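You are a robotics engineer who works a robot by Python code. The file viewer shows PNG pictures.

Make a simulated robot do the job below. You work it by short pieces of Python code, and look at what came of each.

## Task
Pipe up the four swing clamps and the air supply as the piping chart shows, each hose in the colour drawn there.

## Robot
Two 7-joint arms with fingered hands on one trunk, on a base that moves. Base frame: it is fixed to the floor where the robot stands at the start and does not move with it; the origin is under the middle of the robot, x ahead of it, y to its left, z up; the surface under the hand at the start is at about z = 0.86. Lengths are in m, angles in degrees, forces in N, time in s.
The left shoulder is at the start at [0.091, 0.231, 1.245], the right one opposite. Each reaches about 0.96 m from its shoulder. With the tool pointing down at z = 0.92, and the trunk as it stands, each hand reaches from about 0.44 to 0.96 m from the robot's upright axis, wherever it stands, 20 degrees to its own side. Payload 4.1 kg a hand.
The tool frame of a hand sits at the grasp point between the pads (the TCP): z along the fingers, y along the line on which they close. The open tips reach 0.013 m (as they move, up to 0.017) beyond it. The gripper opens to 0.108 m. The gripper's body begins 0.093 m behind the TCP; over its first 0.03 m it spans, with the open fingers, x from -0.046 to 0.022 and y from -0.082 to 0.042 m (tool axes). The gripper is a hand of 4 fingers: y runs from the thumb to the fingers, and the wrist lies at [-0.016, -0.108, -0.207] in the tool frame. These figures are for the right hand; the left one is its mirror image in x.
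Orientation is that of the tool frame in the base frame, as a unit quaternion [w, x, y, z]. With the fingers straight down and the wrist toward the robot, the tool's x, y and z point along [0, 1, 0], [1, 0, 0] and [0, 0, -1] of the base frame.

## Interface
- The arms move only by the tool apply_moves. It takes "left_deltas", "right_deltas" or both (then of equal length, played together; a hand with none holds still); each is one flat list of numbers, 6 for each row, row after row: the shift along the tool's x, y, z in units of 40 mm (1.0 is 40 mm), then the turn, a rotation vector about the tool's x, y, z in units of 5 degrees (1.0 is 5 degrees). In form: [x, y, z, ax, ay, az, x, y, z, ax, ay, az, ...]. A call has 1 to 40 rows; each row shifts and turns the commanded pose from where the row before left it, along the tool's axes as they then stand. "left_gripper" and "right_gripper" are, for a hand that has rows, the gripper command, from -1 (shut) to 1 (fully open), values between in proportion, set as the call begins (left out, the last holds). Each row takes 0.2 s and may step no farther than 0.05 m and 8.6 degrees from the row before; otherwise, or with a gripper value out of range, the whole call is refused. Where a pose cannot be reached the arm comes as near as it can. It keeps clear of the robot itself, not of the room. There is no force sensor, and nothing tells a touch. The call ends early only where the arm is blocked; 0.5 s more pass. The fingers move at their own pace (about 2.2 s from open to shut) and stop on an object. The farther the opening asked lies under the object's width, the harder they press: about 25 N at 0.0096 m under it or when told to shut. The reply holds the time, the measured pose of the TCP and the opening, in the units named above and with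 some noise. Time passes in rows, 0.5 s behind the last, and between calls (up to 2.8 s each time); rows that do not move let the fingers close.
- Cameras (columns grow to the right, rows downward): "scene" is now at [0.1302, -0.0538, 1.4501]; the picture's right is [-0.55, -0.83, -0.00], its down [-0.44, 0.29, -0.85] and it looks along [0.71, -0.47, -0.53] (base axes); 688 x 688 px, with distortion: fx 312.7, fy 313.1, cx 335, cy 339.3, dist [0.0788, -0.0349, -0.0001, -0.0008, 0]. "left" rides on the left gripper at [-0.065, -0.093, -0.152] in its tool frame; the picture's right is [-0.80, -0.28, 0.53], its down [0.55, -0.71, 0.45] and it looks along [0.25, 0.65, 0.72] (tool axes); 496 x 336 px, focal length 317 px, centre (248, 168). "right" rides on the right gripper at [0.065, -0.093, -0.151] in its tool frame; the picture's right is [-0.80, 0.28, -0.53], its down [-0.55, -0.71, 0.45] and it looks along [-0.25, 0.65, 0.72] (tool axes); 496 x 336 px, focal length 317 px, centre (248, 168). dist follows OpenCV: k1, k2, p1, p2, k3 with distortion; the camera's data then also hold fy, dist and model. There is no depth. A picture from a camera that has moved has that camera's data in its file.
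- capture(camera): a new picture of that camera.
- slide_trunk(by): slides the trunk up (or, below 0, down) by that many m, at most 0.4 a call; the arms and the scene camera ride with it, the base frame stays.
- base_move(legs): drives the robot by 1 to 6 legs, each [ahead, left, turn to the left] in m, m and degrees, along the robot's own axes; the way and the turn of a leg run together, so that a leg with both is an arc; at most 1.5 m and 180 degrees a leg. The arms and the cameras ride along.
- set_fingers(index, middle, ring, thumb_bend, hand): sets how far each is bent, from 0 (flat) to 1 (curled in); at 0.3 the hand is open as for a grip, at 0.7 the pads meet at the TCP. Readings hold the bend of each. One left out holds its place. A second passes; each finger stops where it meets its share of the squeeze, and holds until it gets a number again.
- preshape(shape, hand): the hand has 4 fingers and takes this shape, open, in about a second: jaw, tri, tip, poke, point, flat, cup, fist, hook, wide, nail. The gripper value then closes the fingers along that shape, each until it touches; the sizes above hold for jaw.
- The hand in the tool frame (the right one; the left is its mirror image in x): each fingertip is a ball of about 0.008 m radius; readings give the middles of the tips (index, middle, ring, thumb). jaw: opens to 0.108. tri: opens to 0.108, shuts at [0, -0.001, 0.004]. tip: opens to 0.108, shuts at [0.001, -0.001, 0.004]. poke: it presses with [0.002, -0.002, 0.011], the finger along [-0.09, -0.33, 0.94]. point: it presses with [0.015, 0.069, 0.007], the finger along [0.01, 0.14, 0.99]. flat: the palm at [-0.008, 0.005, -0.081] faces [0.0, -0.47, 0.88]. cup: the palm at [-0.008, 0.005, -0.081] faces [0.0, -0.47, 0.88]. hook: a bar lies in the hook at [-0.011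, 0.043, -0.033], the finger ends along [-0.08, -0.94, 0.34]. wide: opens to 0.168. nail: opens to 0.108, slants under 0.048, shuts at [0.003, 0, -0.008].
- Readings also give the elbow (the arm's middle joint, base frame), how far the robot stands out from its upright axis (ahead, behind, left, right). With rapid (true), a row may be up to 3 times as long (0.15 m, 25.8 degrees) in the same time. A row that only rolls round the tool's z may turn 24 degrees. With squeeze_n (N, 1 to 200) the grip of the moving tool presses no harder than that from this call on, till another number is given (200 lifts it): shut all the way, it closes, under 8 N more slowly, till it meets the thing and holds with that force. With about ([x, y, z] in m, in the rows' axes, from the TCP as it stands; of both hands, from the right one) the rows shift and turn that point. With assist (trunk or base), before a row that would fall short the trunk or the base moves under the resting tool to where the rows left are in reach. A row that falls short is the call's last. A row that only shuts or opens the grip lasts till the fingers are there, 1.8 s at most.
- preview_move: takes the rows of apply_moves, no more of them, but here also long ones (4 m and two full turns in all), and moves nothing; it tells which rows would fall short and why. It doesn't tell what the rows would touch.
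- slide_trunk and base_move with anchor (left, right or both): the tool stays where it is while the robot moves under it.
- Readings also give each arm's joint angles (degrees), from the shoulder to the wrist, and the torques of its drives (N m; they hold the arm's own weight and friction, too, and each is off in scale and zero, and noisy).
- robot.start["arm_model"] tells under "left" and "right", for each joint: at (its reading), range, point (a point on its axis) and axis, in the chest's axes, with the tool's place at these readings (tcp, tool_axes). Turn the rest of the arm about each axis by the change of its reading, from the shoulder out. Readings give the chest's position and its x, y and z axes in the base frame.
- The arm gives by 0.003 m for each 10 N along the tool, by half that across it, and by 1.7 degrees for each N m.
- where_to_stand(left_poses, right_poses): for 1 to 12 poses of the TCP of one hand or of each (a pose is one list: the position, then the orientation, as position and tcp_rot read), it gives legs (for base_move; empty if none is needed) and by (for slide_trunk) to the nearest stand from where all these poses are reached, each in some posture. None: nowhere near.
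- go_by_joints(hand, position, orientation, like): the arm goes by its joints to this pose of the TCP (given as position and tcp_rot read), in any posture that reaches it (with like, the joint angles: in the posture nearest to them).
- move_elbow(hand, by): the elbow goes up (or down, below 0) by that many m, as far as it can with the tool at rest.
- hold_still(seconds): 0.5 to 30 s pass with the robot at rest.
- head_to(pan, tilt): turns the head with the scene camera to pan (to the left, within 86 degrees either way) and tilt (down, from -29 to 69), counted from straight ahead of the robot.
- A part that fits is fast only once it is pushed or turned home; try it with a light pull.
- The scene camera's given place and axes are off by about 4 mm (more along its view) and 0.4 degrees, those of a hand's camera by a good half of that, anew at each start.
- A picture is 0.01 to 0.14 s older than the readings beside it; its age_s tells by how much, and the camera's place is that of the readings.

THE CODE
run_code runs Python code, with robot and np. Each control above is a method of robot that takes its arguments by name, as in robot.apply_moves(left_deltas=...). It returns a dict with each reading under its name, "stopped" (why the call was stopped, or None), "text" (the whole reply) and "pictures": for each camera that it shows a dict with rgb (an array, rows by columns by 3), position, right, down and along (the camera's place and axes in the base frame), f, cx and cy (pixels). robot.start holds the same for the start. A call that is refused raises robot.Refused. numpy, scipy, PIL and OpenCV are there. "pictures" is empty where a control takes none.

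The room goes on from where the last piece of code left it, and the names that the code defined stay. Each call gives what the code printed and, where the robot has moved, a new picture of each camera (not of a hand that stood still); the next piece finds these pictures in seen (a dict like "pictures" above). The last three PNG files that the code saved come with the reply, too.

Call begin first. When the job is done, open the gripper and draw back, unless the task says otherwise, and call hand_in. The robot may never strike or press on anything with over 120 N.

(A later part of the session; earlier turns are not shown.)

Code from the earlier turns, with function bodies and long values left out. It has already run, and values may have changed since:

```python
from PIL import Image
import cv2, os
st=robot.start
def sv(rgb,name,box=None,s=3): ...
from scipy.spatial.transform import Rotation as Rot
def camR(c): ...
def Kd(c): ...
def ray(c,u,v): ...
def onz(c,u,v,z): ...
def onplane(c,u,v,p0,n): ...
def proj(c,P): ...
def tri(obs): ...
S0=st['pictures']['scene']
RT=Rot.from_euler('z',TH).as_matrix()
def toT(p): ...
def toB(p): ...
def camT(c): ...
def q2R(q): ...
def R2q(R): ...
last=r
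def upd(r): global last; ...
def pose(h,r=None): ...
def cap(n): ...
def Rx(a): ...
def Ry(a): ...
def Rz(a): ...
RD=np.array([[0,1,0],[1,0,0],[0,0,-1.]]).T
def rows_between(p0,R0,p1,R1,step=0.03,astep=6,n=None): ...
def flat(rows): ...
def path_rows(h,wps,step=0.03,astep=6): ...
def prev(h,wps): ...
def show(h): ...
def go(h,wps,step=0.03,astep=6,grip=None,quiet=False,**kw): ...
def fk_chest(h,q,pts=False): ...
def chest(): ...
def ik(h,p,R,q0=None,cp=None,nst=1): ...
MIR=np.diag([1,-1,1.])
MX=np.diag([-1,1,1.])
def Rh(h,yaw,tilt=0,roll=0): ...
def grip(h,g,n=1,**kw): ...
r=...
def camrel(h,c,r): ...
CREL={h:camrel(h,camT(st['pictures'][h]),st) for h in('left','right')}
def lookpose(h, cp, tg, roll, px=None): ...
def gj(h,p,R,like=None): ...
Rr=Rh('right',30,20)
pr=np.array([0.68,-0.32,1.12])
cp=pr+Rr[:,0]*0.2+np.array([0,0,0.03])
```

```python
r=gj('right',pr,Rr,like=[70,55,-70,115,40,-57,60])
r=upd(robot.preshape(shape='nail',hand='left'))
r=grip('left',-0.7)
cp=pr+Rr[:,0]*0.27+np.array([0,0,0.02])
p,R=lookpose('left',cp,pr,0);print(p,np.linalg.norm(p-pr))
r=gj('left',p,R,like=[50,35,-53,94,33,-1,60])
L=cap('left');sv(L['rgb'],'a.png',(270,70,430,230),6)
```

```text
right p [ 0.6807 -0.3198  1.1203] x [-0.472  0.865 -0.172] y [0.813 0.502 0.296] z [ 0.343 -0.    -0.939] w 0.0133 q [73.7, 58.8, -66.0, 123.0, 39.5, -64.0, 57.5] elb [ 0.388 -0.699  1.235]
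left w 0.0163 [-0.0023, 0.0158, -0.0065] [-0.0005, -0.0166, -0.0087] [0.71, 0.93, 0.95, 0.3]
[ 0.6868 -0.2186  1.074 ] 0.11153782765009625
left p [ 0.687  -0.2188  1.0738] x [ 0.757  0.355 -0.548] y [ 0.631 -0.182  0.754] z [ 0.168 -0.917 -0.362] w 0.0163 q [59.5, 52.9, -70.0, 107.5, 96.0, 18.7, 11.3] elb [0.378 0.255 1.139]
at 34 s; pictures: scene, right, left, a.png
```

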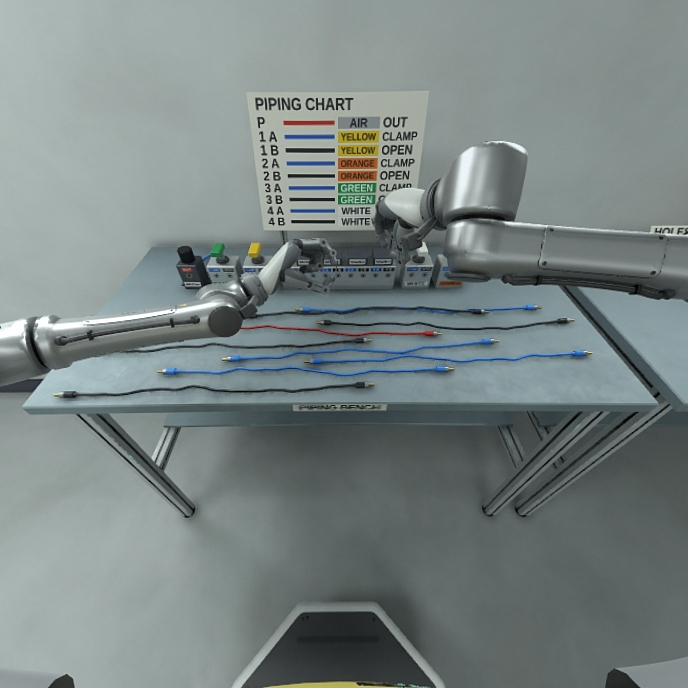

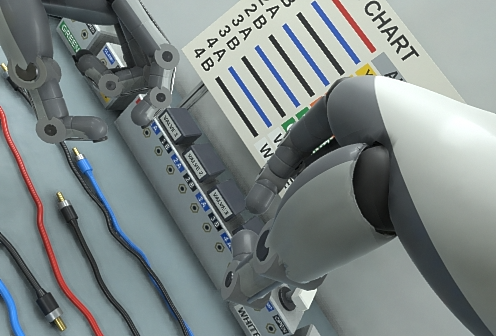

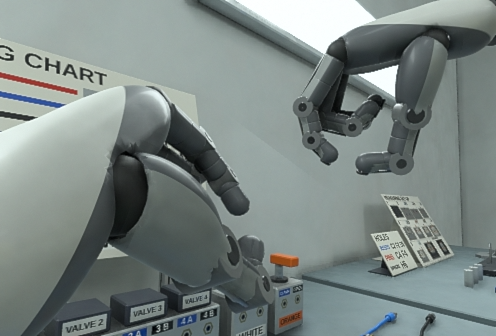

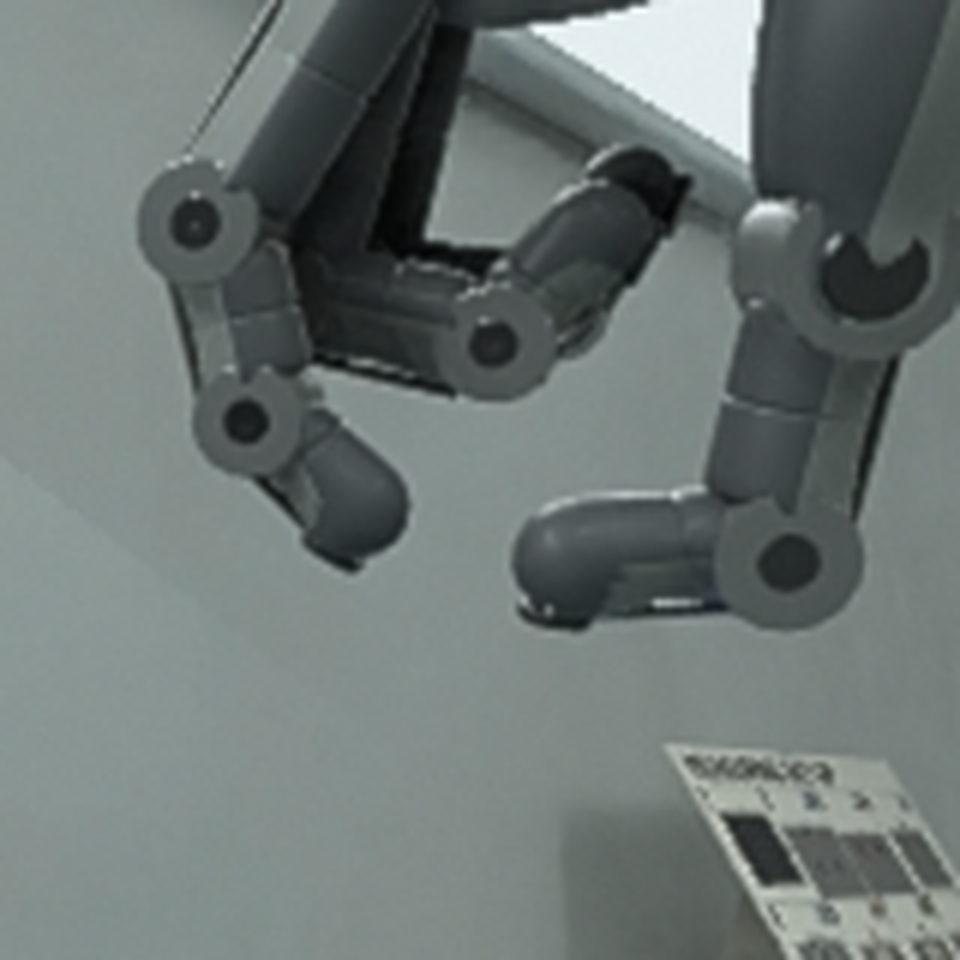

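```python
ims=[]
for sh in('tip','tri','jaw'):
    r=upd(robot.preshape(shape=sh,hand='right'))
    r=grip('right',-0.74);print(r['right_fingertips'])
    L=cap('left');Rr_=cap('right')
    a=Image.fromarray(L['rgb']).crop((270,30,450,220)).resize((540,570),Image.LANCZOS)
    b=Image.fromarray(Rr_['rgb']).crop((170,146,350,336)).resize((540,570),Image.LANCZOS)
    ims.append(np.vstack([np.array(a),np.array(b)]))
Image.fromarray(np.hstack(ims)).save('a.png')
```

```text
right w 0.0156 [0.002, 0.009, 0.0027] [0.0001, -0.0122, 0.0022] [0.7, 0.94, 0.96, 0.63]
[[0.002, 0.009, 0.0027], [-0.0086, -0.0043, -0.0515], [-0.0267, -0.0083, -0.0607], [0.0001, -0.0122, 0.0022]]
right w 0.0148 [0.0094, 0.0127, 0.0032] [0.0, -0.0141, 0.0034] [0.66, 0.67, 0.95, 0.65]
[[0.0094, 0.0127, 0.0032], [-0.0094, 0.0129, 0.0026], [-0.0274, -0.0081, -0.0597], [0.0, -0.0141, 0.0034]]
right w 0.0143 [0.0086, 0.0137, 0.0052] [-0.0001, -0.0155, 0.0025] [0.65, 0.65, 0.65, 0.64]
[[0.0086, 0.0137, 0.0052], [-0.0084, 0.0155, 0.0045], [-0.0279, 0.0152, -0.0002], [-0.0001, -0.0155, 0.0025]]
at 44 s; pictures: scene, a.png
```

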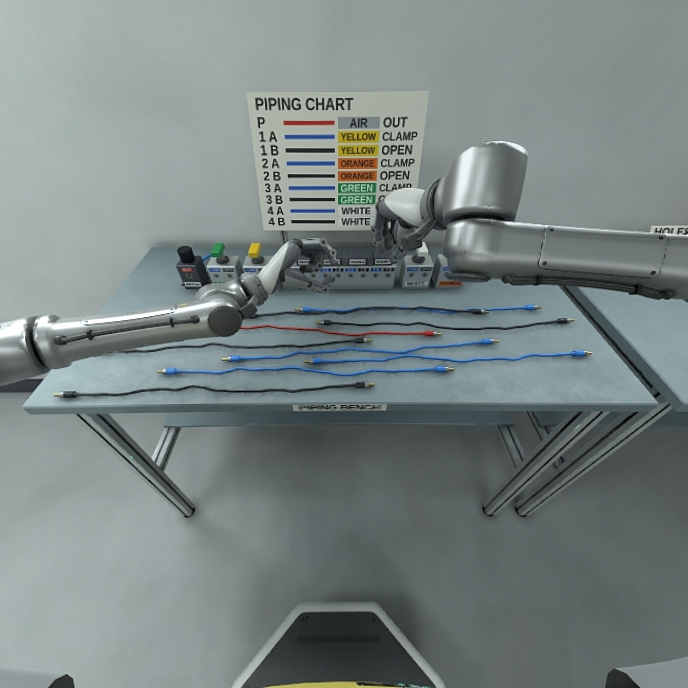

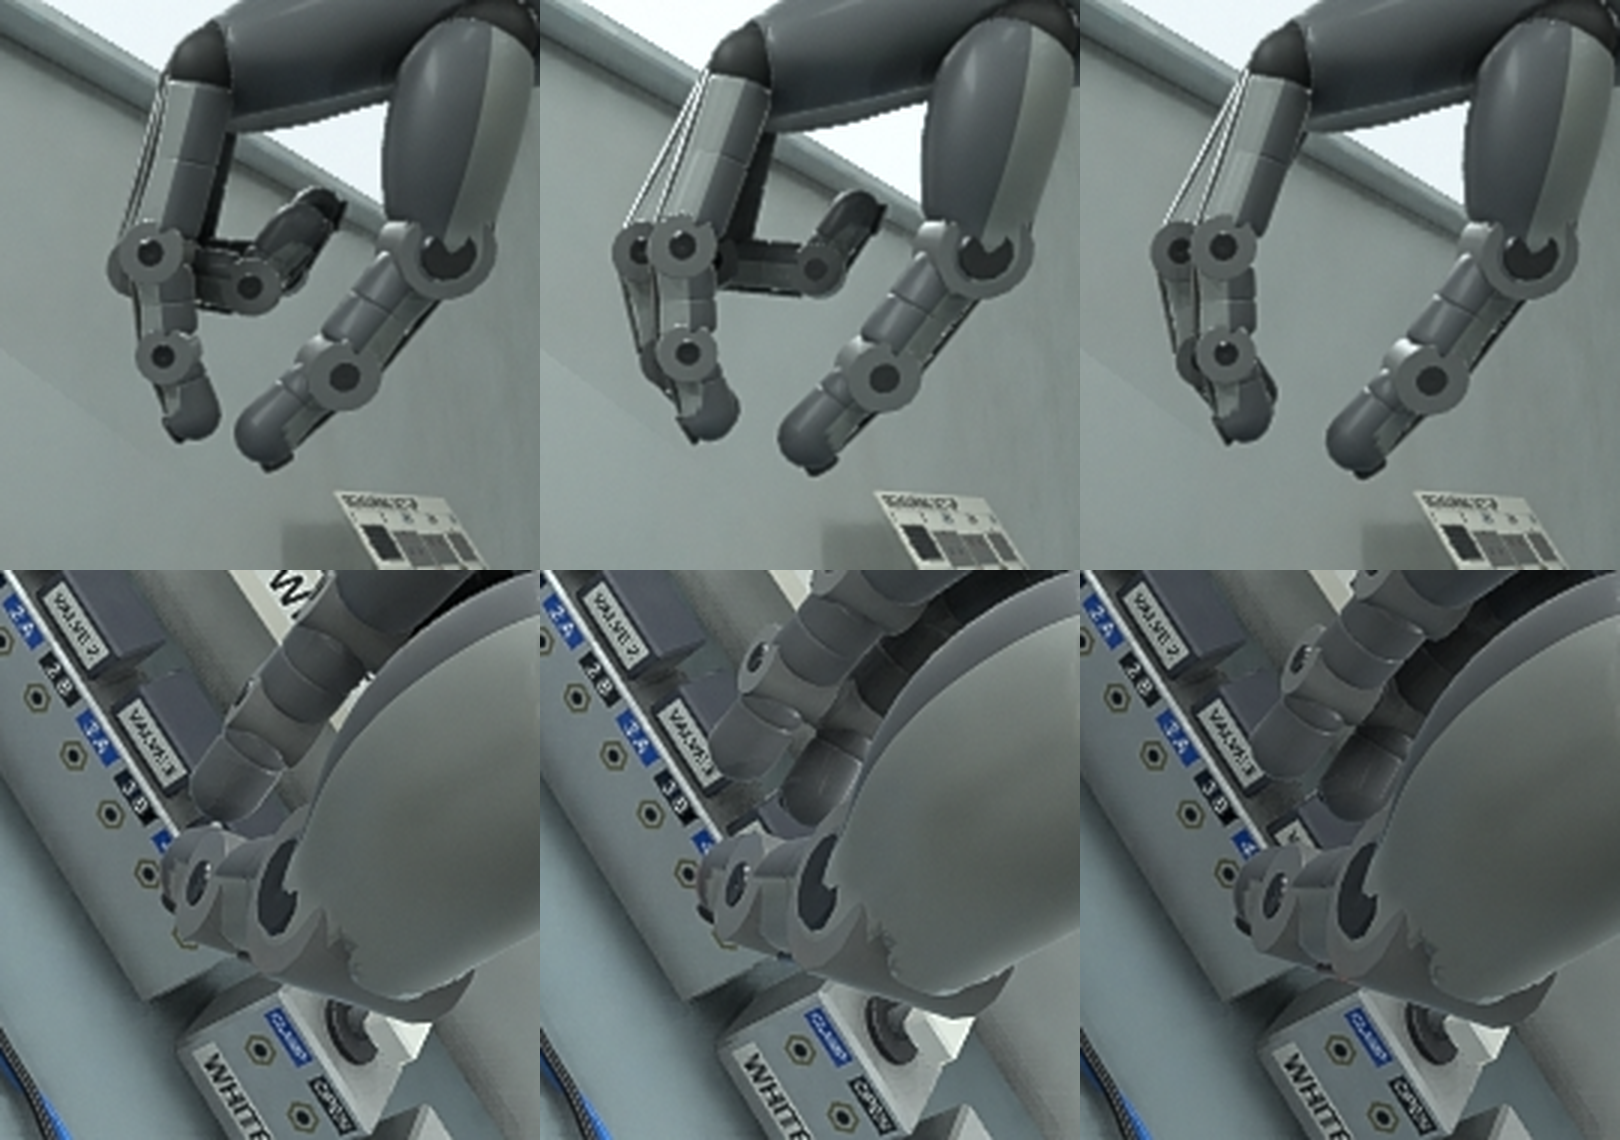

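```python
S1=cap('scene');S0T=camT(S0)
sv(S1['rgb'],'a.png',(170,80,490,300),4)
# chart corners
for n,a,b in (('tl',(263.5,208),(247,92)),('tr',(410,201.5),(429.5,91)),('bl',(277,318),(262.5,230.5))):
    print(n,tri([(S0T,*a),(S1,*b)]))
Rr_=cap('right');sv(Rr_['rgb'],'b.png',None,2.5)
```

```text
tl (array([ 1.0676, -0.0161,  1.2978]), [array([-0. , -0.5]), array([0. , 0.6])])
tr (array([ 1.0652, -0.4352,  1.3001]), [array([ 0.1, -0.5]), array([-0.1,  0.6])])
bl (array([ 0.9758, -0.0161,  1.0137]), [array([-0. , -0.3]), array([-0. ,  0.3])])
at 44 s; pictures: a.png, b.png
```

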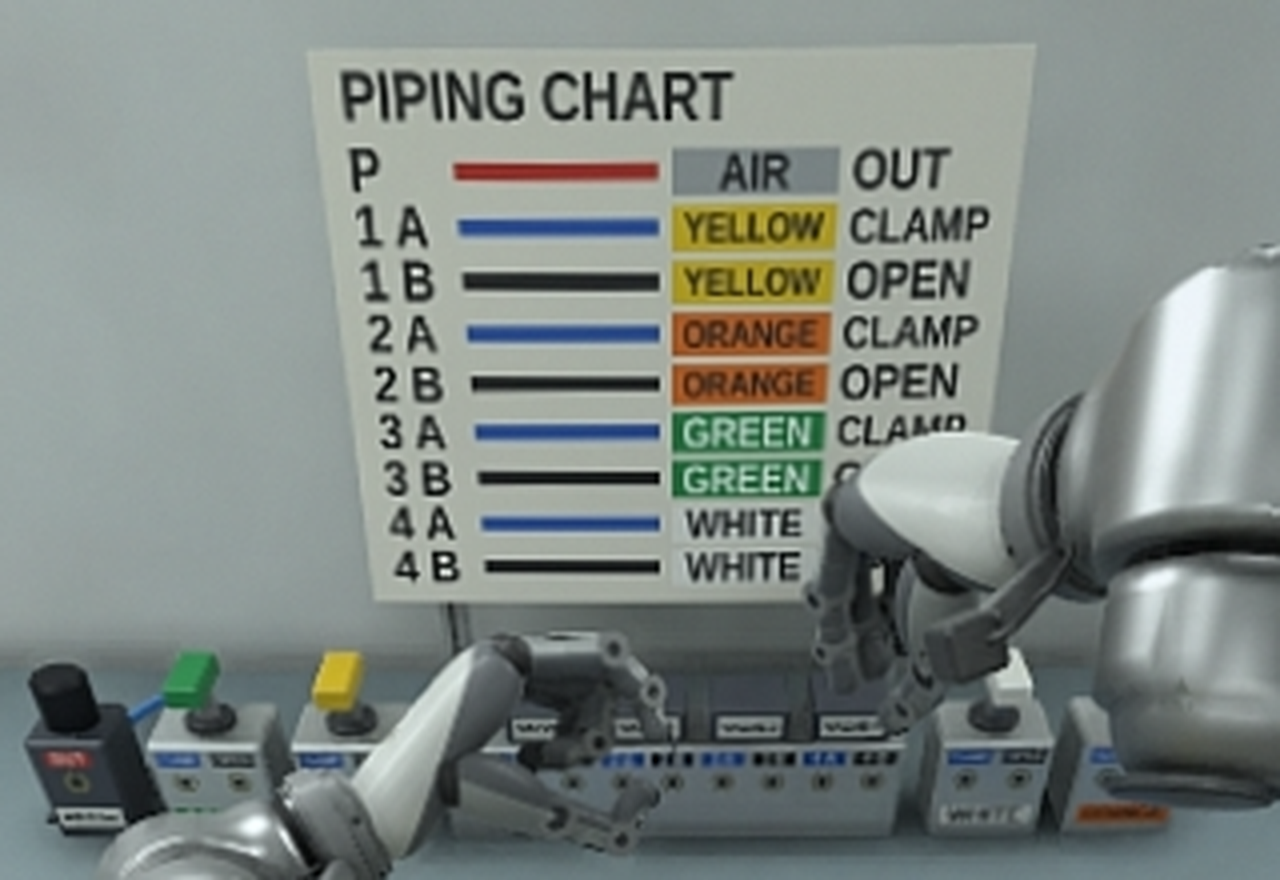

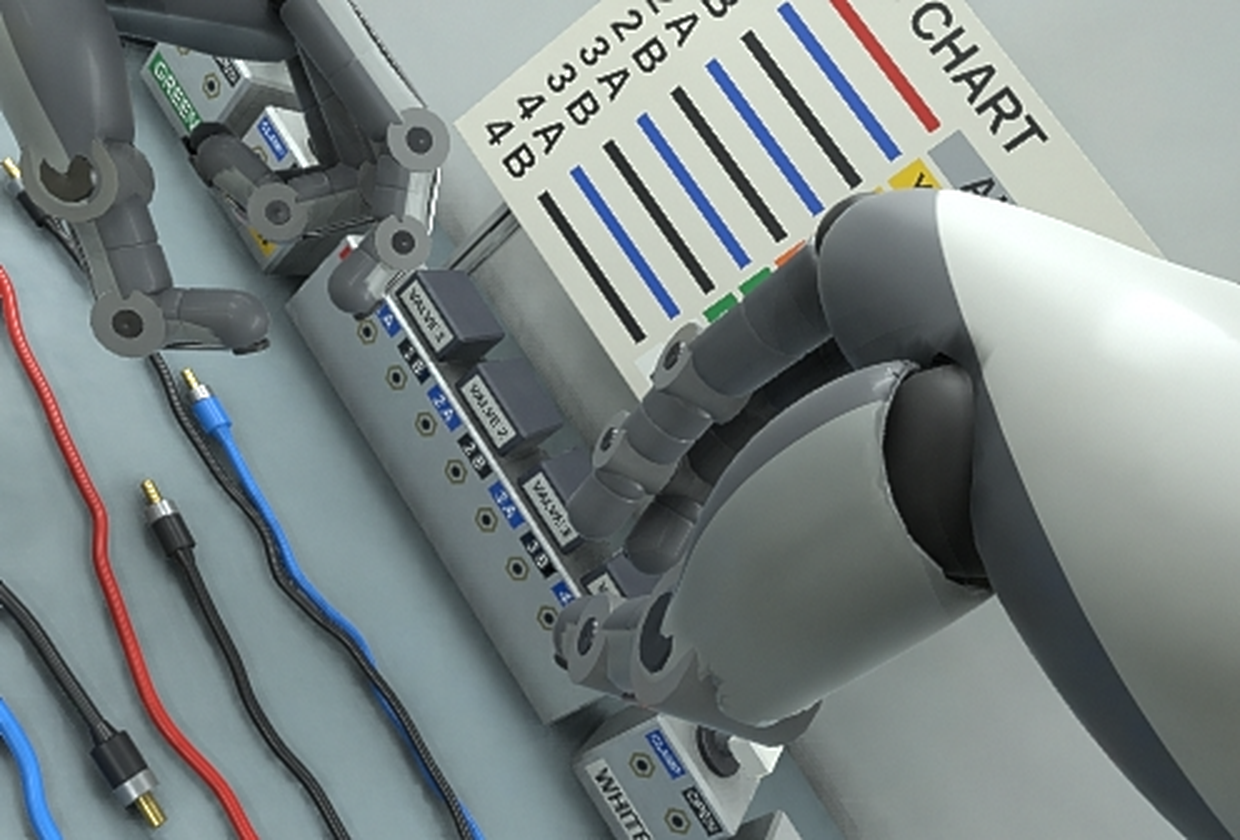

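```python
r=go('left',[([0.62,0.0,1.15],Rh('left',30,20))])
r=go('right',[([0.62,-0.45,1.15],Rh('right',30,20))])
r=upd(robot.preshape(shape='tri',hand='left'));r=grip('left',-0.7)
r=upd(robot.preshape(shape='tri',hand='right'));r=grip('right',-0.7)
r=upd(robot.base_move(legs=[[0.15,0,0]]));print(r['robot x, y, heading'],toT(r['robot x, y, heading'][:2]+[0]))
show('left');show('right')
# rough sphere model of right hand (tool frame)
SPH=np.array([[0,0,0,.02],[0,.035,-.045,.03],[0,-.045,-.05,.025],[-.025,.01,-.05,.025],[-.012,.02,-.09,.035],[-.012,-.04,-.11,.04],[-.015,-.07,-.155,.04],[-.016,-.108,-.207,.055],[.07,-.105,-.165,.035],[.04,-.12,-.2,.03]])
def sph(h,p,R):
    s=SPH.copy()
    if h=='left': s[:,0]*=-1
    return s[:,:3]@R.T+p,s[:,3]
def clear(h,p,R):
    P,rr=sph(h,np.array(p),R)
    def box(lo,hi): return (np.linalg.norm(np.maximum(np.maximum(np.array(lo)-P,P-np.array(hi)),0),axis=1)-rr).min()
    t=box([.51,-.89,.8],[1.2,.42,.87]);b=box([.9,-.66,.86],[1.0,.27,.98])
    ch=min(box([.975+k*.009,-.44,1.01+k*.029],[1.1,-.01,1.04+k*.029]) for k in range(10))
    return np.array([t,b,ch]).round(3)
for h,sg in(('left',1),('right',-1)):
  for y in(0.1,-0.22,-0.5):
    tg=np.array([0.915,y,0.905]);cp=tg+np.array([-0.2,0.0,0.15])
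    for roll in(-90,-45,0,45,90):
        p,R=lookpose(h,cp,tg,roll*sg);print(h,y,roll,p,clear(h,p,R),ik(h,p,R,nst=2))
```

```text
left p [ 0.6365 -0.0493  1.1324] x [ 0.546  0.837 -0.035] y [ 0.766 -0.482  0.426] z [ 0.339 -0.26  -0.904] w 0.0163 q [140.6, 60.3, -146.7, 125.3, 165.2, 21.8, -28.7] elb [0.292 0.186 1.529]
right p [ 0.6189 -0.4484  1.1523] x [-0.472  0.865 -0.169] y [0.812 0.501 0.299] z [ 0.344  0.004 -0.939] w 0.0124 q [68.0, 83.3, -60.2, 134.7, 49.6, -52.7, 51.4] elb [ 0.264 -0.794  1.282]
left w 0.0158 [-0.0091, 0.0163, 0.0042] [-0.0002, -0.0175, 0.003] [0.64, 0.64, 0.95, 0.64]
right w 0.017 [0.0097, 0.0155, 0.0032] [-0.0004, -0.0163, 0.0036] [0.65, 0.64, 0.95, 0.64]
[0.0589, -0.2562, -20.8] [ 0.1464 -0.2183  0.    ]
left p [ 0.7878 -0.0481  1.1313] x [ 0.545  0.838 -0.03 ] y [ 0.767 -0.484  0.422] z [ 0.339 -0.253 -0.906] w 0.0158 q [140.1, 60.3, -146.6, 125.1, 164.9, 21.8, -28.7] elb [0.439 0.184 1.527]
right p [ 0.7694 -0.4498  1.1502] x [-0.471  0.866 -0.168] y [0.813 0.5   0.298] z [ 0.342  0.004 -0.94 ] w 0.017 q [68.2, 83.2, -60.2, 134.7, 49.9, -52.8, 51.4] elb [ 0.411 -0.796  1.283]
left 0.1 -90 [0.8243 0.0626 0.9051] [-0.007  0.056  0.177] (np.float64(0.0), array([  30.,   58.,  -36.,  111., -157.,   64.,   -2.]), np.float64(7.0), array([0.4 , 0.32, 1.05]))
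left 0.1 -45 [0.818  0.112  0.8967] [0.007 0.061 0.209] (np.float64(0.0), array([  22.,   60.,  -25.,  108., -155.,   56.,  -55.]), np.float64(9.0), array([0.36, 0.34, 1.05]))
left 0.1 0 [0.8344 0.1543 0.9187] [0.029 0.024 0.207] (np.float64(0.0), array([  27.,   67.,  -28.,  101., -147.,   47., -102.]), np.float64(17.0), array([0.37, 0.36, 1.1 ]))
left 0.1 45 [0.8641 0.1649 0.9582] [0.068 0.008 0.159] (np.float64(0.0), array([ 31.,  64., -40., 108.,  21., -50.,  48.]), np.float64(36.0), array([0.39, 0.34, 1.08]))
left 0.1 90 [0.8895 0.1374 0.992 ] [ 0.102 -0.004  0.102] (np.float64(0.0), array([  33.,   44.,   -5.,   95., -142.,   66.,  139.]), np.float64(22.0), array([0.44, 0.26, 1.01]))
left -0.22 -90 [ 0.8243 -0.2574  0.9051] [-0.007  0.056  0.164] (np.float64(0.0), array([  84.,   23.,  -95.,   93., -147.,   79.,   49.]), np.float64(17.0), array([0.62, 0.04, 1.2 ]))
left -0.22 -45 [ 0.818  -0.208   0.8967] [0.007 0.061 0.16 ] (np.float64(0.0), array([  88.,   30., -101.,  101., -150.,   77.,   10.]), np.float64(14.0), array([0.62, 0.08, 1.23]))
left -0.22 0 [ 0.8344 -0.1657  0.9187] [0.029 0.024 0.106] (np.float64(0.0), array([  75.,   41.,  -81.,  104., -158.,   78.,  -54.]), np.float64(6.0), array([0.59, 0.16, 1.18]))
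left -0.22 45 [ 0.8641 -0.1551  0.9582] [0.068 0.008 0.065] (np.float64(57.2), array([  32.,    7.,   -0.,  100., -163.,   73.,  171.]), np.float64(1.0), array([0.46, 0.05, 0.91]))
left -0.22 90 [ 0.8895 -0.1826  0.992 ] [ 0.102 -0.004  0.054] (np.float64(7.4), array([  56.,   24.,  -35.,   93., -163.,   80.,  171.]), np.float64(1.0), array([0.57, 0.1 , 1.05]))
left -0.5 -90 [ 0.8243 -0.5374  0.9051] [-0.007  0.056  0.188] (np.float64(1.1), array([  82.,  -22.,  -68.,   33., -161.,   73.,   25.]), np.float64(1.0), array([ 0.52, -0.23,  1.13]))
left -0.5 -45 [ 0.818  -0.488   0.8967] [0.007 0.061 0.16 ] (np.float64(0.0), array([  90.,  -10.,  -92.,   52., -142.,   75.,   -3.]), np.float64(13.0), array([ 0.57, -0.18,  1.18]))
left -0.5 0 [ 0.8344 -0.4457  0.9187] [0.029 0.024 0.106] (np.float64(0.0), array([  90.,   -0.,  -87.,   63., -147.,   76.,  -50.]), np.float64(17.0), array([ 0.6 , -0.12,  1.2 ]))
left -0.5 45 [ 0.8641 -0.4351  0.9582] [0.068 0.008 0.065] (np.float64(0.0), array([  59.,  -13.,  -28.,   68.,  161.,   78., -144.]), np.float64(3.0), array([ 0.53, -0.14,  1.03]))
left -0.5 90 [ 0.8895 -0.4626  0.992 ] [ 0.102 -0.004  0.07 ] (np.float64(0.0), array([ 113.,  -10., -126.,   59.,   65.,  -47.,   62.]), np.float64(13.0), array([ 0.55, -0.2 ,  1.29]))
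right 0.1 -90 [0.8242 0.1393 0.905 ] [-0.007  0.056  0.212] (np.float64(22.9), array([  82.,  -22.,  -69.,   33., -159.,   69.,   25.]), np.float64(1.0), array([ 0.52, -0.2 ,  1.13]))
right 0.1 -45 [0.8171 0.0892 0.8955] [0.005 0.062 0.167] (np.float64(0.0), array([  91.,  -16.,  -92.,   41., -140.,   72.,   -7.]), np.float64(7.0), array([ 0.54, -0.22,  1.17]))
right 0.1 0 [0.8333 0.0455 0.9171] [0.027 0.025 0.11 ] (np.float64(0.0), array([ 77.,  -5., -89.,  66.,  19., -82., 136.]), np.float64(18.0), array([ 0.57, -0.3 ,  1.11]))
right 0.1 45 [0.8634 0.0337 0.9572] [0.067 0.007 0.08 ] (np.float64(0.0), array([ 87.,  -4., -92.,  63.,  29., -74.,  92.]), np.float64(19.0), array([ 0.59, -0.3 ,  1.17]))
right 0.1 90 [0.8896 0.0607 0.9922] [ 0.102 -0.004  0.092] (np.float64(0.0), array([ 94., -14., -95.,  42.,  42., -61.,  40.]), np.float64(9.0), array([ 0.55, -0.23,  1.2 ]))
right -0.22 -90 [ 0.8242 -0.1807  0.905 ] [-0.007  0.056  0.164] (np.float64(0.0), array([  86.,   23.,  -97.,   94., -146.,   77.,   51.]), np.float64(18.0), array([ 0.63, -0.47,  1.21]))
right -0.22 -45 [ 0.8171 -0.2308  0.8955] [0.005 0.062 0.161] (np.float64(0.0), array([ 27.,  10., -46., 102., -20., -84., 134.]), np.float64(31.0), array([ 0.42, -0.48,  0.89]))
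right -0.22 0 [ 0.8333 -0.2745  0.9171] [0.027 0.025 0.108] (np.float64(0.0), array([ 41.,  29., -57., 108.,  -5., -84., 105.]), np.float64(31.0), array([ 0.5 , -0.58,  0.98]))
right -0.22 45 [ 0.8634 -0.2863  0.9572] [0.067 0.007 0.066] (np.float64(0.0), array([ 64.,  40., -78., 107.,  11., -76.,  81.]), np.float64(37.0), array([ 0.57, -0.61,  1.12]))
right -0.22 90 [ 0.8896 -0.2593  0.9922] [ 0.102 -0.004  0.053] (np.float64(0.0), array([ 72.,  36., -80., 102.,  20., -73.,  36.]), np.float64(42.0), array([ 0.6 , -0.57,  1.16]))
right -0.5 -90 [ 0.8242 -0.4607  0.905 ] [-0.007  0.056  0.165] (np.float64(0.0), array([ 13.,  18., -19., 114.,  -4., -76., 153.]), np.float64(19.0), array([ 0.34, -0.56,  0.87]))
right -0.5 -45 [ 0.8171 -0.5108  0.8955] [0.005 0.062 0.187] (np.float64(0.0), array([ 12.,  34., -22., 114.,   2., -67., 118.]), np.float64(30.0), array([ 0.33, -0.66,  0.91]))
right -0.5 0 [ 0.8333 -0.5545  0.9171] [0.027 0.025 0.169] (np.float64(0.0), array([ 26.,  62., -44., 112.,   9., -54., 102.]), np.float64(32.0), array([ 0.37, -0.77,  1.06]))
right -0.5 45 [ 0.8634 -0.5663  0.9572] [0.067 0.007 0.12 ] (np.float64(0.0), array([ 32.,  60., -40., 110.,  18., -54.,  49.]), np.float64(34.0), array([ 0.41, -0.76,  1.07]))
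right -0.5 90 [ 0.8896 -0.5393  0.9922] [ 0.102 -0.004  0.07 ] (np.float64(0.0), array([ 52.,  66., -63., 109.,  23., -51.,  19.]), np.float64(35.0), array([ 0.46, -0.76,  1.16]))
at 57 s; pictures: scene, right, left
```

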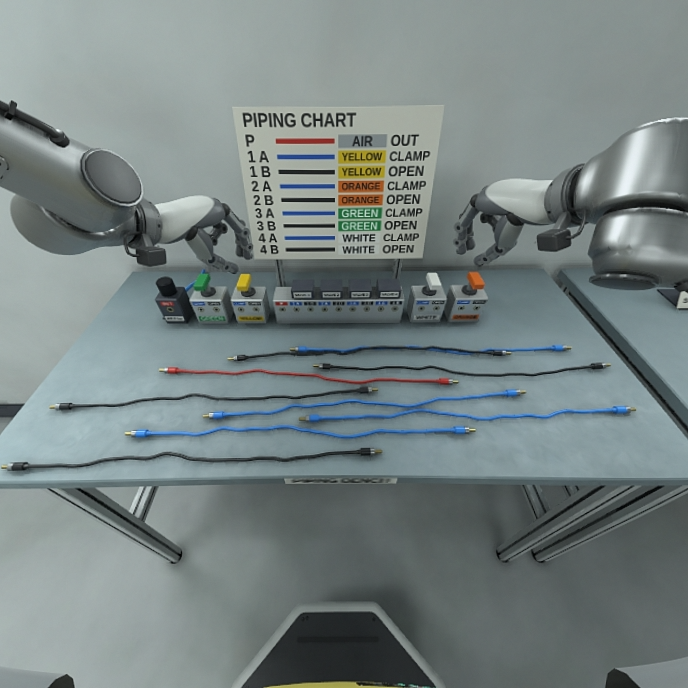

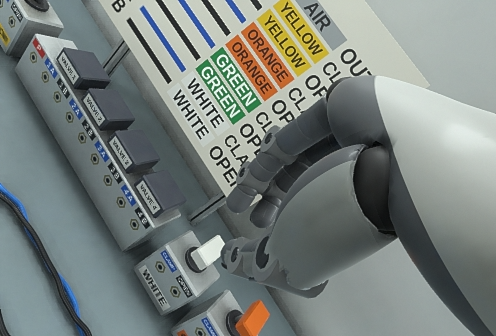

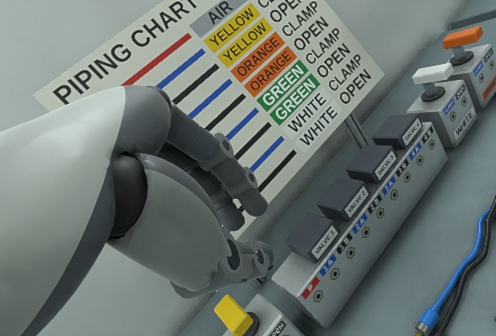

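```python
def go(h,wps,step=0.03,astep=6,grip=None,quiet=False,**kw):
    rows=path_rows(h,wps,step,astep)
    for i in range(0,len(rows),40):
        a={h+'_deltas':flat(rows[i:i+40])}
        if grip is not None: a[h+'_gripper']=grip
        r=upd(robot.apply_moves(**a,**kw))
        if r.get('stopped') or 'short' in r['text']: break
    if not quiet: show(h)
    p,R=pose(h);p1,R1=wps[-1]
    e=0 if p1 is None else np.linalg.norm(p-p1);ea=0 if R1 is None else np.degrees(Rot.from_matrix(R.T@R1).magnitude())
    if e>0.004 or ea>1.5:
        print('!! off by',round(e,4),round(ea,1),[l for l in r['text'].split('\n') if not l.startswith(('left_','right_','chest','head','trunk t','robot x','stands','t:'))])
        r['off']=True
    return r
p=np.array([0.78,0.1,1.08]);R=Rh('left',45,30);print(ik('left',p,R,nst=5))
r=gj('left',p,R,like=[45,60,-55,115,-30,55,-45])
cs=[cap('left') for i in range(8)]
print(np.std([c['position'] for c in cs],0),np.std([c['along'] for c in cs],0))
print(robot.capture(camera='left')['text'])
r=upd(robot.hold_still(seconds=0.5));print(r['t'])
```

```text
(np.float64(0.0), array([  95.,   93., -110.,  109.,  -72.,    5.,  149.]), np.float64(23.0), array([0.37, 0.36, 1.35]))
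left p [0.7803 0.0996 1.081 ] x [0.617 0.704 0.351] y [ 0.612 -0.71   0.349] z [ 0.495 -0.    -0.869] w 0.0158 q [54.1, 93.1, -66.7, 126.9, 35.1, -20.3, 36.3] elb [0.342 0.383 1.28 ]
[0. 0. 0.] [0. 0. 0.]
taken
61.9
at 62 s; pictures: scene, left
```

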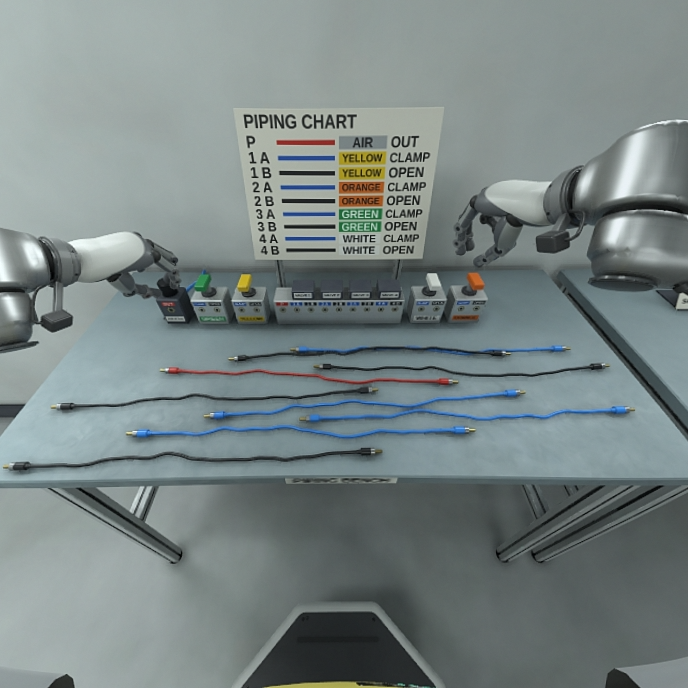

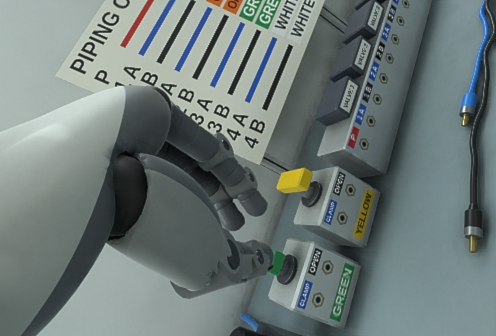

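```python
cs=[];ps=[]
for i in range(8):
    r=upd(robot.hold_still(seconds=0.5));c=cap('left');cs.append(c);ps.append(pose('left'))
    t,Rc=camrel('left',c,r)
    print(ps[-1][0],c['position'],c['along'],t,r['robot x, y, heading'])
print(np.std([c['position'] for c in cs],0),np.std([c['along'] for c in cs],0),np.std([p[0] for p in ps],0))
print(np.std([c['rgb'].astype(float) for c in cs],0).mean())
```

```text
[0.7802 0.0998 1.0809] [0.6088 0.1185 1.1571] [ 0.9067 -0.2868 -0.309 ] [-0.0659 -0.0916 -0.1511] [0.0588, -0.2562, -20.8]
[0.7802 0.0998 1.081 ] [0.6088 0.1185 1.1571] [ 0.9068 -0.2868 -0.309 ] [-0.0659 -0.0916 -0.151 ] [0.0588, -0.2562, -20.8]
[0.7802 0.0998 1.081 ] [0.6088 0.1185 1.1571] [ 0.9067 -0.2868 -0.309 ] [-0.0659 -0.0916 -0.151 ] [0.0588, -0.2562, -20.8]
[0.7803 0.0997 1.081 ] [0.6088 0.1185 1.1571] [ 0.9067 -0.2869 -0.309 ] [-0.0659 -0.0917 -0.151 ] [0.0588, -0.2562, -20.8]
[0.7803 0.0997 1.081 ] [0.6088 0.1185 1.1571] [ 0.9068 -0.2869 -0.309 ] [-0.0659 -0.0917 -0.151 ] [0.0588, -0.2562, -20.8]
[0.7802 0.0998 1.081 ] [0.6088 0.1185 1.1571] [ 0.9068 -0.2868 -0.309 ] [-0.0659 -0.0916 -0.151 ] [0.0588, -0.2562, -20.8]
[0.7803 0.0997 1.081 ] [0.6088 0.1185 1.1571] [ 0.9067 -0.2869 -0.309 ] [-0.0659 -0.0917 -0.151 ] [0.0588, -0.2562, -20.8]
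[0.7802 0.0998 1.081 ] [0.6088 0.1185 1.1571] [ 0.9068 -0.2869 -0.309 ] [-0.0659 -0.0916 -0.151 ] [0.0588, -0.2562, -20.8]
[0. 0. 0.] [0.     0.0001 0.    ] [0. 0. 0.]
4.652757297604409
at 66 s; pictures: scene
```

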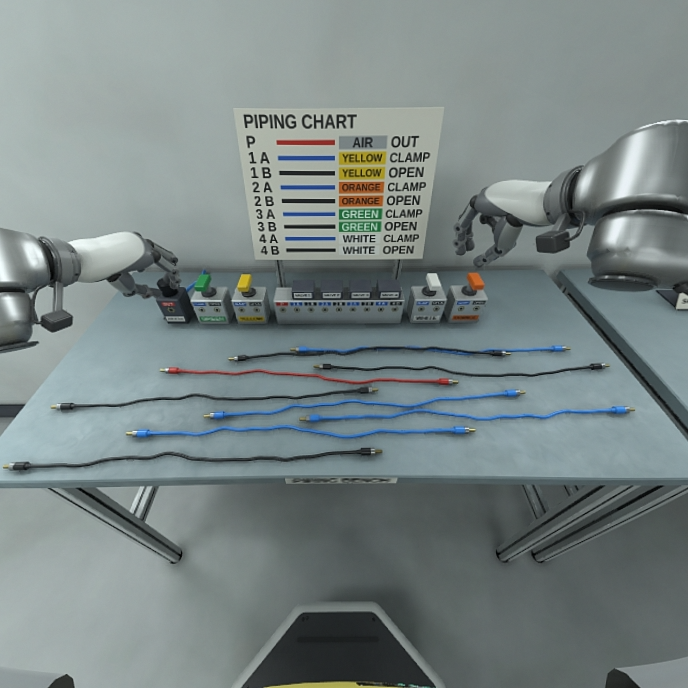

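```python
def snap(n,k=3):
    c=cap(n);a=c['rgb'].astype(np.float32)
    for i in range(k-1): a+=cap(n)['rgb']
    c['rgb']=np.clip(a/k+.5,0,255).astype(np.uint8);c['name']=n
    c['r']={a:b for a,b in last.items() if a!='pictures'}
    return c
def still(s=0.5): return upd(robot.hold_still(seconds=s))
SV=[]
plan=[([0.83,0.28,0.97],45,40),([0.83,0.26,0.96],5,30),([0.83,0.14,0.96],10,35),([0.84,0.12,0.96],60,40),([0.84,-0.02,0.96],70,35),([0.83,-0.04,0.96],10,35),([0.83,-0.2,0.96],20,35),([0.84,-0.2,0.96],70,40)]
for p,yaw,t in plan:
    R=Rh('left',yaw,t);print(p,clear('left',p,R),ik('left',p,R))
r=go('right',[([0.72,-0.62,1.15],Rh('right',30,20))])
for p,yaw,t in plan:
    R=Rh('left',yaw,t)
    if clear('left',p,R).min()<0.02: print('skip');continue
    r=go('left',[(p,R)],quiet=True)
    if r.get('off'): break
    still();SV.append(snap('left'))
def sheet(cs,name,nc=2,s=1.5):
    ims=[cv2.resize(c['rgb'] if isinstance(c,dict) else c,None,fx=s,fy=s,interpolation=cv2.INTER_CUBIC) for c in cs]
    while len(ims)%nc: ims.append(ims[0]*0)
    Image.fromarray(np.vstack([np.hstack(ims[i:i+nc]) for i in range(0,len(ims),nc)])).save(name)
sheet(SV[:4],'a.png');sheet(SV[4:],'b.png')
```

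```text
[0.83, 0.28, 0.97] [0.08  0.051 0.277] (np.float64(0.0), array([ 29.,  85., -55.,  95.,  33.,  11.,  19.]), np.float64(49.0), array([0.32, 0.39, 1.19]))
[0.83, 0.26, 0.96] [0.07  0.042 0.27 ] (np.float64(0.0), array([ 18.,  77., -38., 102.,   3., -23.,  75.]), np.float64(42.0), array([0.31, 0.39, 1.13]))
[0.83, 0.14, 0.96] [0.07  0.047 0.173] (np.float64(0.0), array([ 23.,  69., -44., 111., -10., -35.,  78.]), np.float64(33.0), array([0.35, 0.36, 1.09]))
[0.84, 0.12, 0.96] [0.07  0.04  0.151] (np.float64(0.0), array([ 43.,  78., -67., 102.,   1.,  -0.,  40.]), np.float64(42.0), array([0.39, 0.37, 1.18]))
[0.84, -0.02, 0.96] [0.07  0.04  0.117] (np.float64(0.0), array([ 50.,  65., -63., 114.,  43., -28.,  -3.]), np.float64(30.0), array([0.46, 0.32, 1.14]))
[0.83, -0.04, 0.96] [0.07  0.047 0.113] (np.float64(0.0), array([ 39.,  52., -61., 116., -13., -61.,  77.]), np.float64(28.0), array([0.45, 0.28, 1.04]))
[0.83, -0.2, 0.96] [0.07  0.048 0.114] (np.float64(0.0), array([ 53.,  36., -74., 110., -11., -70.,  75.]), np.float64(34.0), array([0.54, 0.17, 1.05]))
[0.84, -0.2, 0.96] [0.07  0.04  0.122] (np.float64(0.0), array([ 63.,  46., -79., 109.,  12., -38.,  28.]), np.float64(35.0), array([0.55, 0.22, 1.13]))
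right p [ 0.7191 -0.621   1.1496] x [-0.472  0.865 -0.169] y [0.812 0.501 0.299] z [ 0.344  0.004 -0.939] w 0.017 q [57.9, 110.9, -60.9, 132.0, 72.1, -24.6, 25.5] elb [ 0.248 -0.821  1.358]
at 88 s; pictures: scene, right, left, a.png, b.png
```

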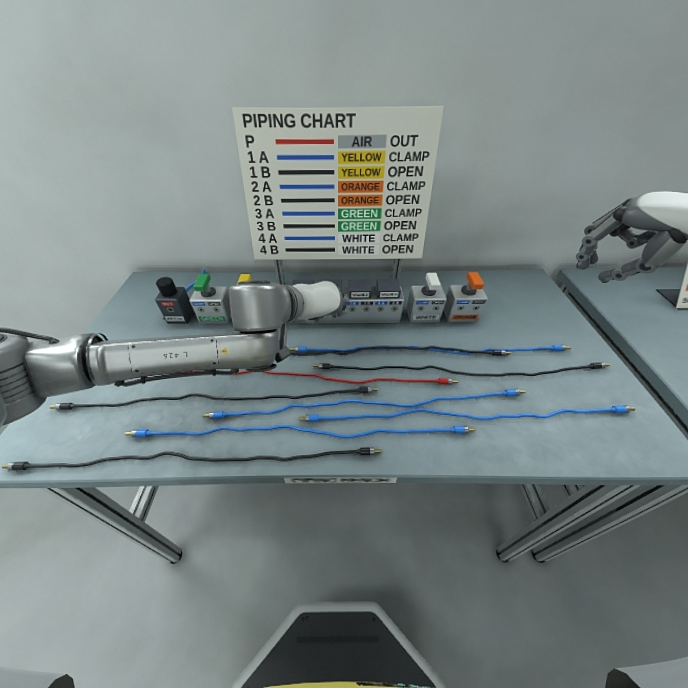

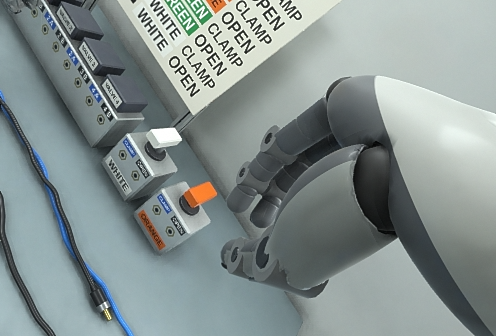

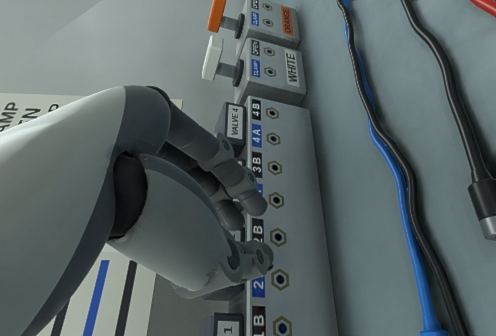

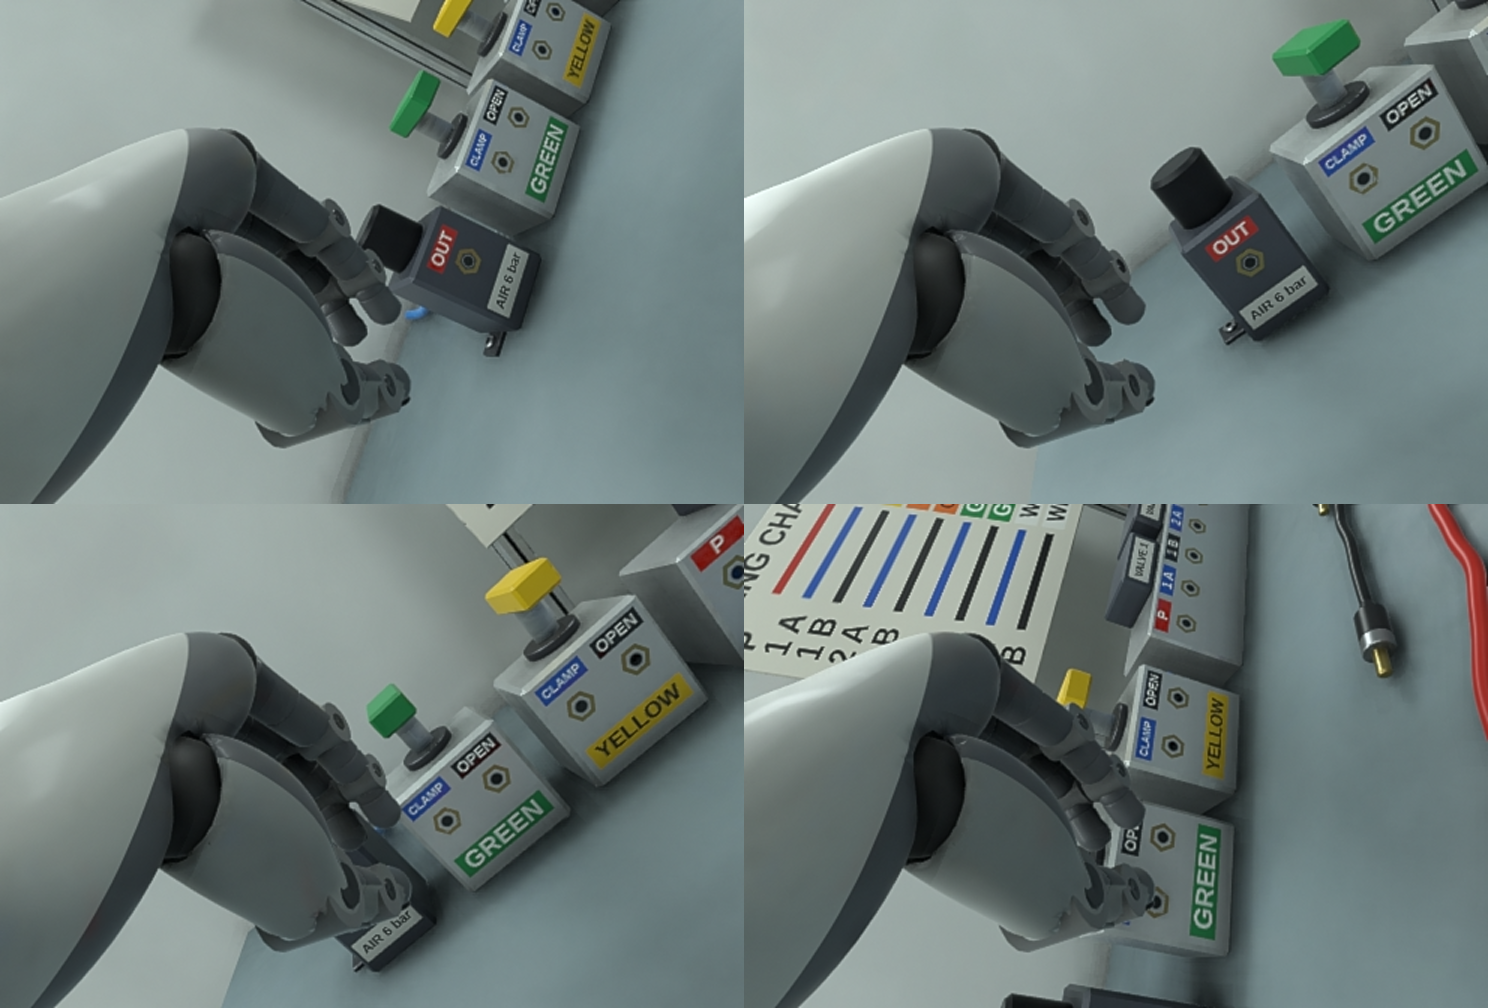

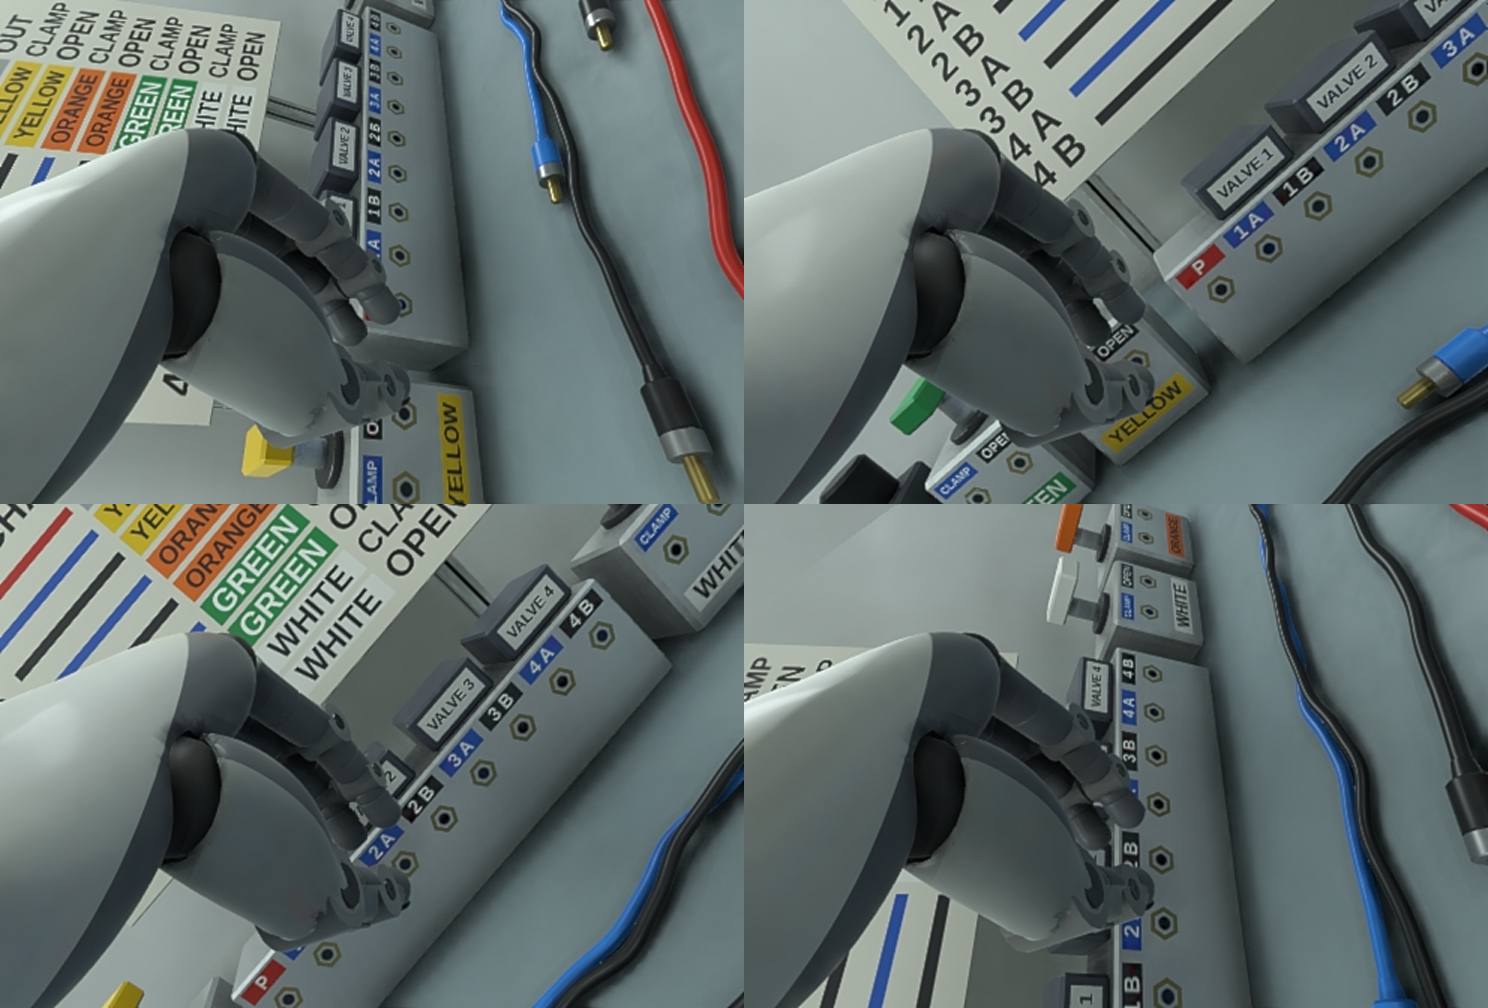

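```python
r=go('left',[([0.78,-0.1,1.05],Rh('left',45,30)),([0.78,0.2,1.08],Rh('left',45,30))])
r=gj('right',np.array([0.78,-0.62,1.06]),Rh('right',45,30),like=[45,70,-55,110,10,-40,45])
plan=[([0.83,-0.68,0.97],45,40),([0.83,-0.68,0.96],5,30),([0.83,-0.56,0.96],10,35),([0.84,-0.54,0.96],60,40),([0.84,-0.42,0.96],70,35),([0.83,-0.42,0.96],10,35),([0.83,-0.26,0.96],20,35),([0.84,-0.24,0.96],70,40),([0.83,-0.06,0.97],45,35),([0.83,-0.1,0.97],10,30)]
for p,yaw,t in plan:
    R=Rh('right',yaw,t)
    if clear('right',p,R).min()<0.02: print('skip');continue
    r=go('right',[(p,R)],quiet=True)
    if r.get('off'): break
    still();SV.append(snap('right'))
sheet(SV[8:14],'a.png',3,1.1);sheet(SV[14:],'b.png')
```

```text
left p [0.7786 0.1976 1.0784] x [0.61  0.71  0.351] y [ 0.617 -0.704  0.353] z [ 0.498  0.001 -0.867] w 0.0158 q [55.0, 101.6, -69.4, 121.4, 68.0, -9.2, 4.4] elb [0.297 0.385 1.315]
right p [ 0.7799 -0.6192  1.0597] x [-0.616  0.704 -0.353] y [0.608 0.711 0.354] z [ 0.5    0.003 -0.866] w 0.017 q [47.8, 98.7, -65.2, 120.9, 50.6, -8.4, 18.5] elb [ 0.307 -0.829  1.293]
at 118 s; pictures: scene, right, left, a.png, b.png
```

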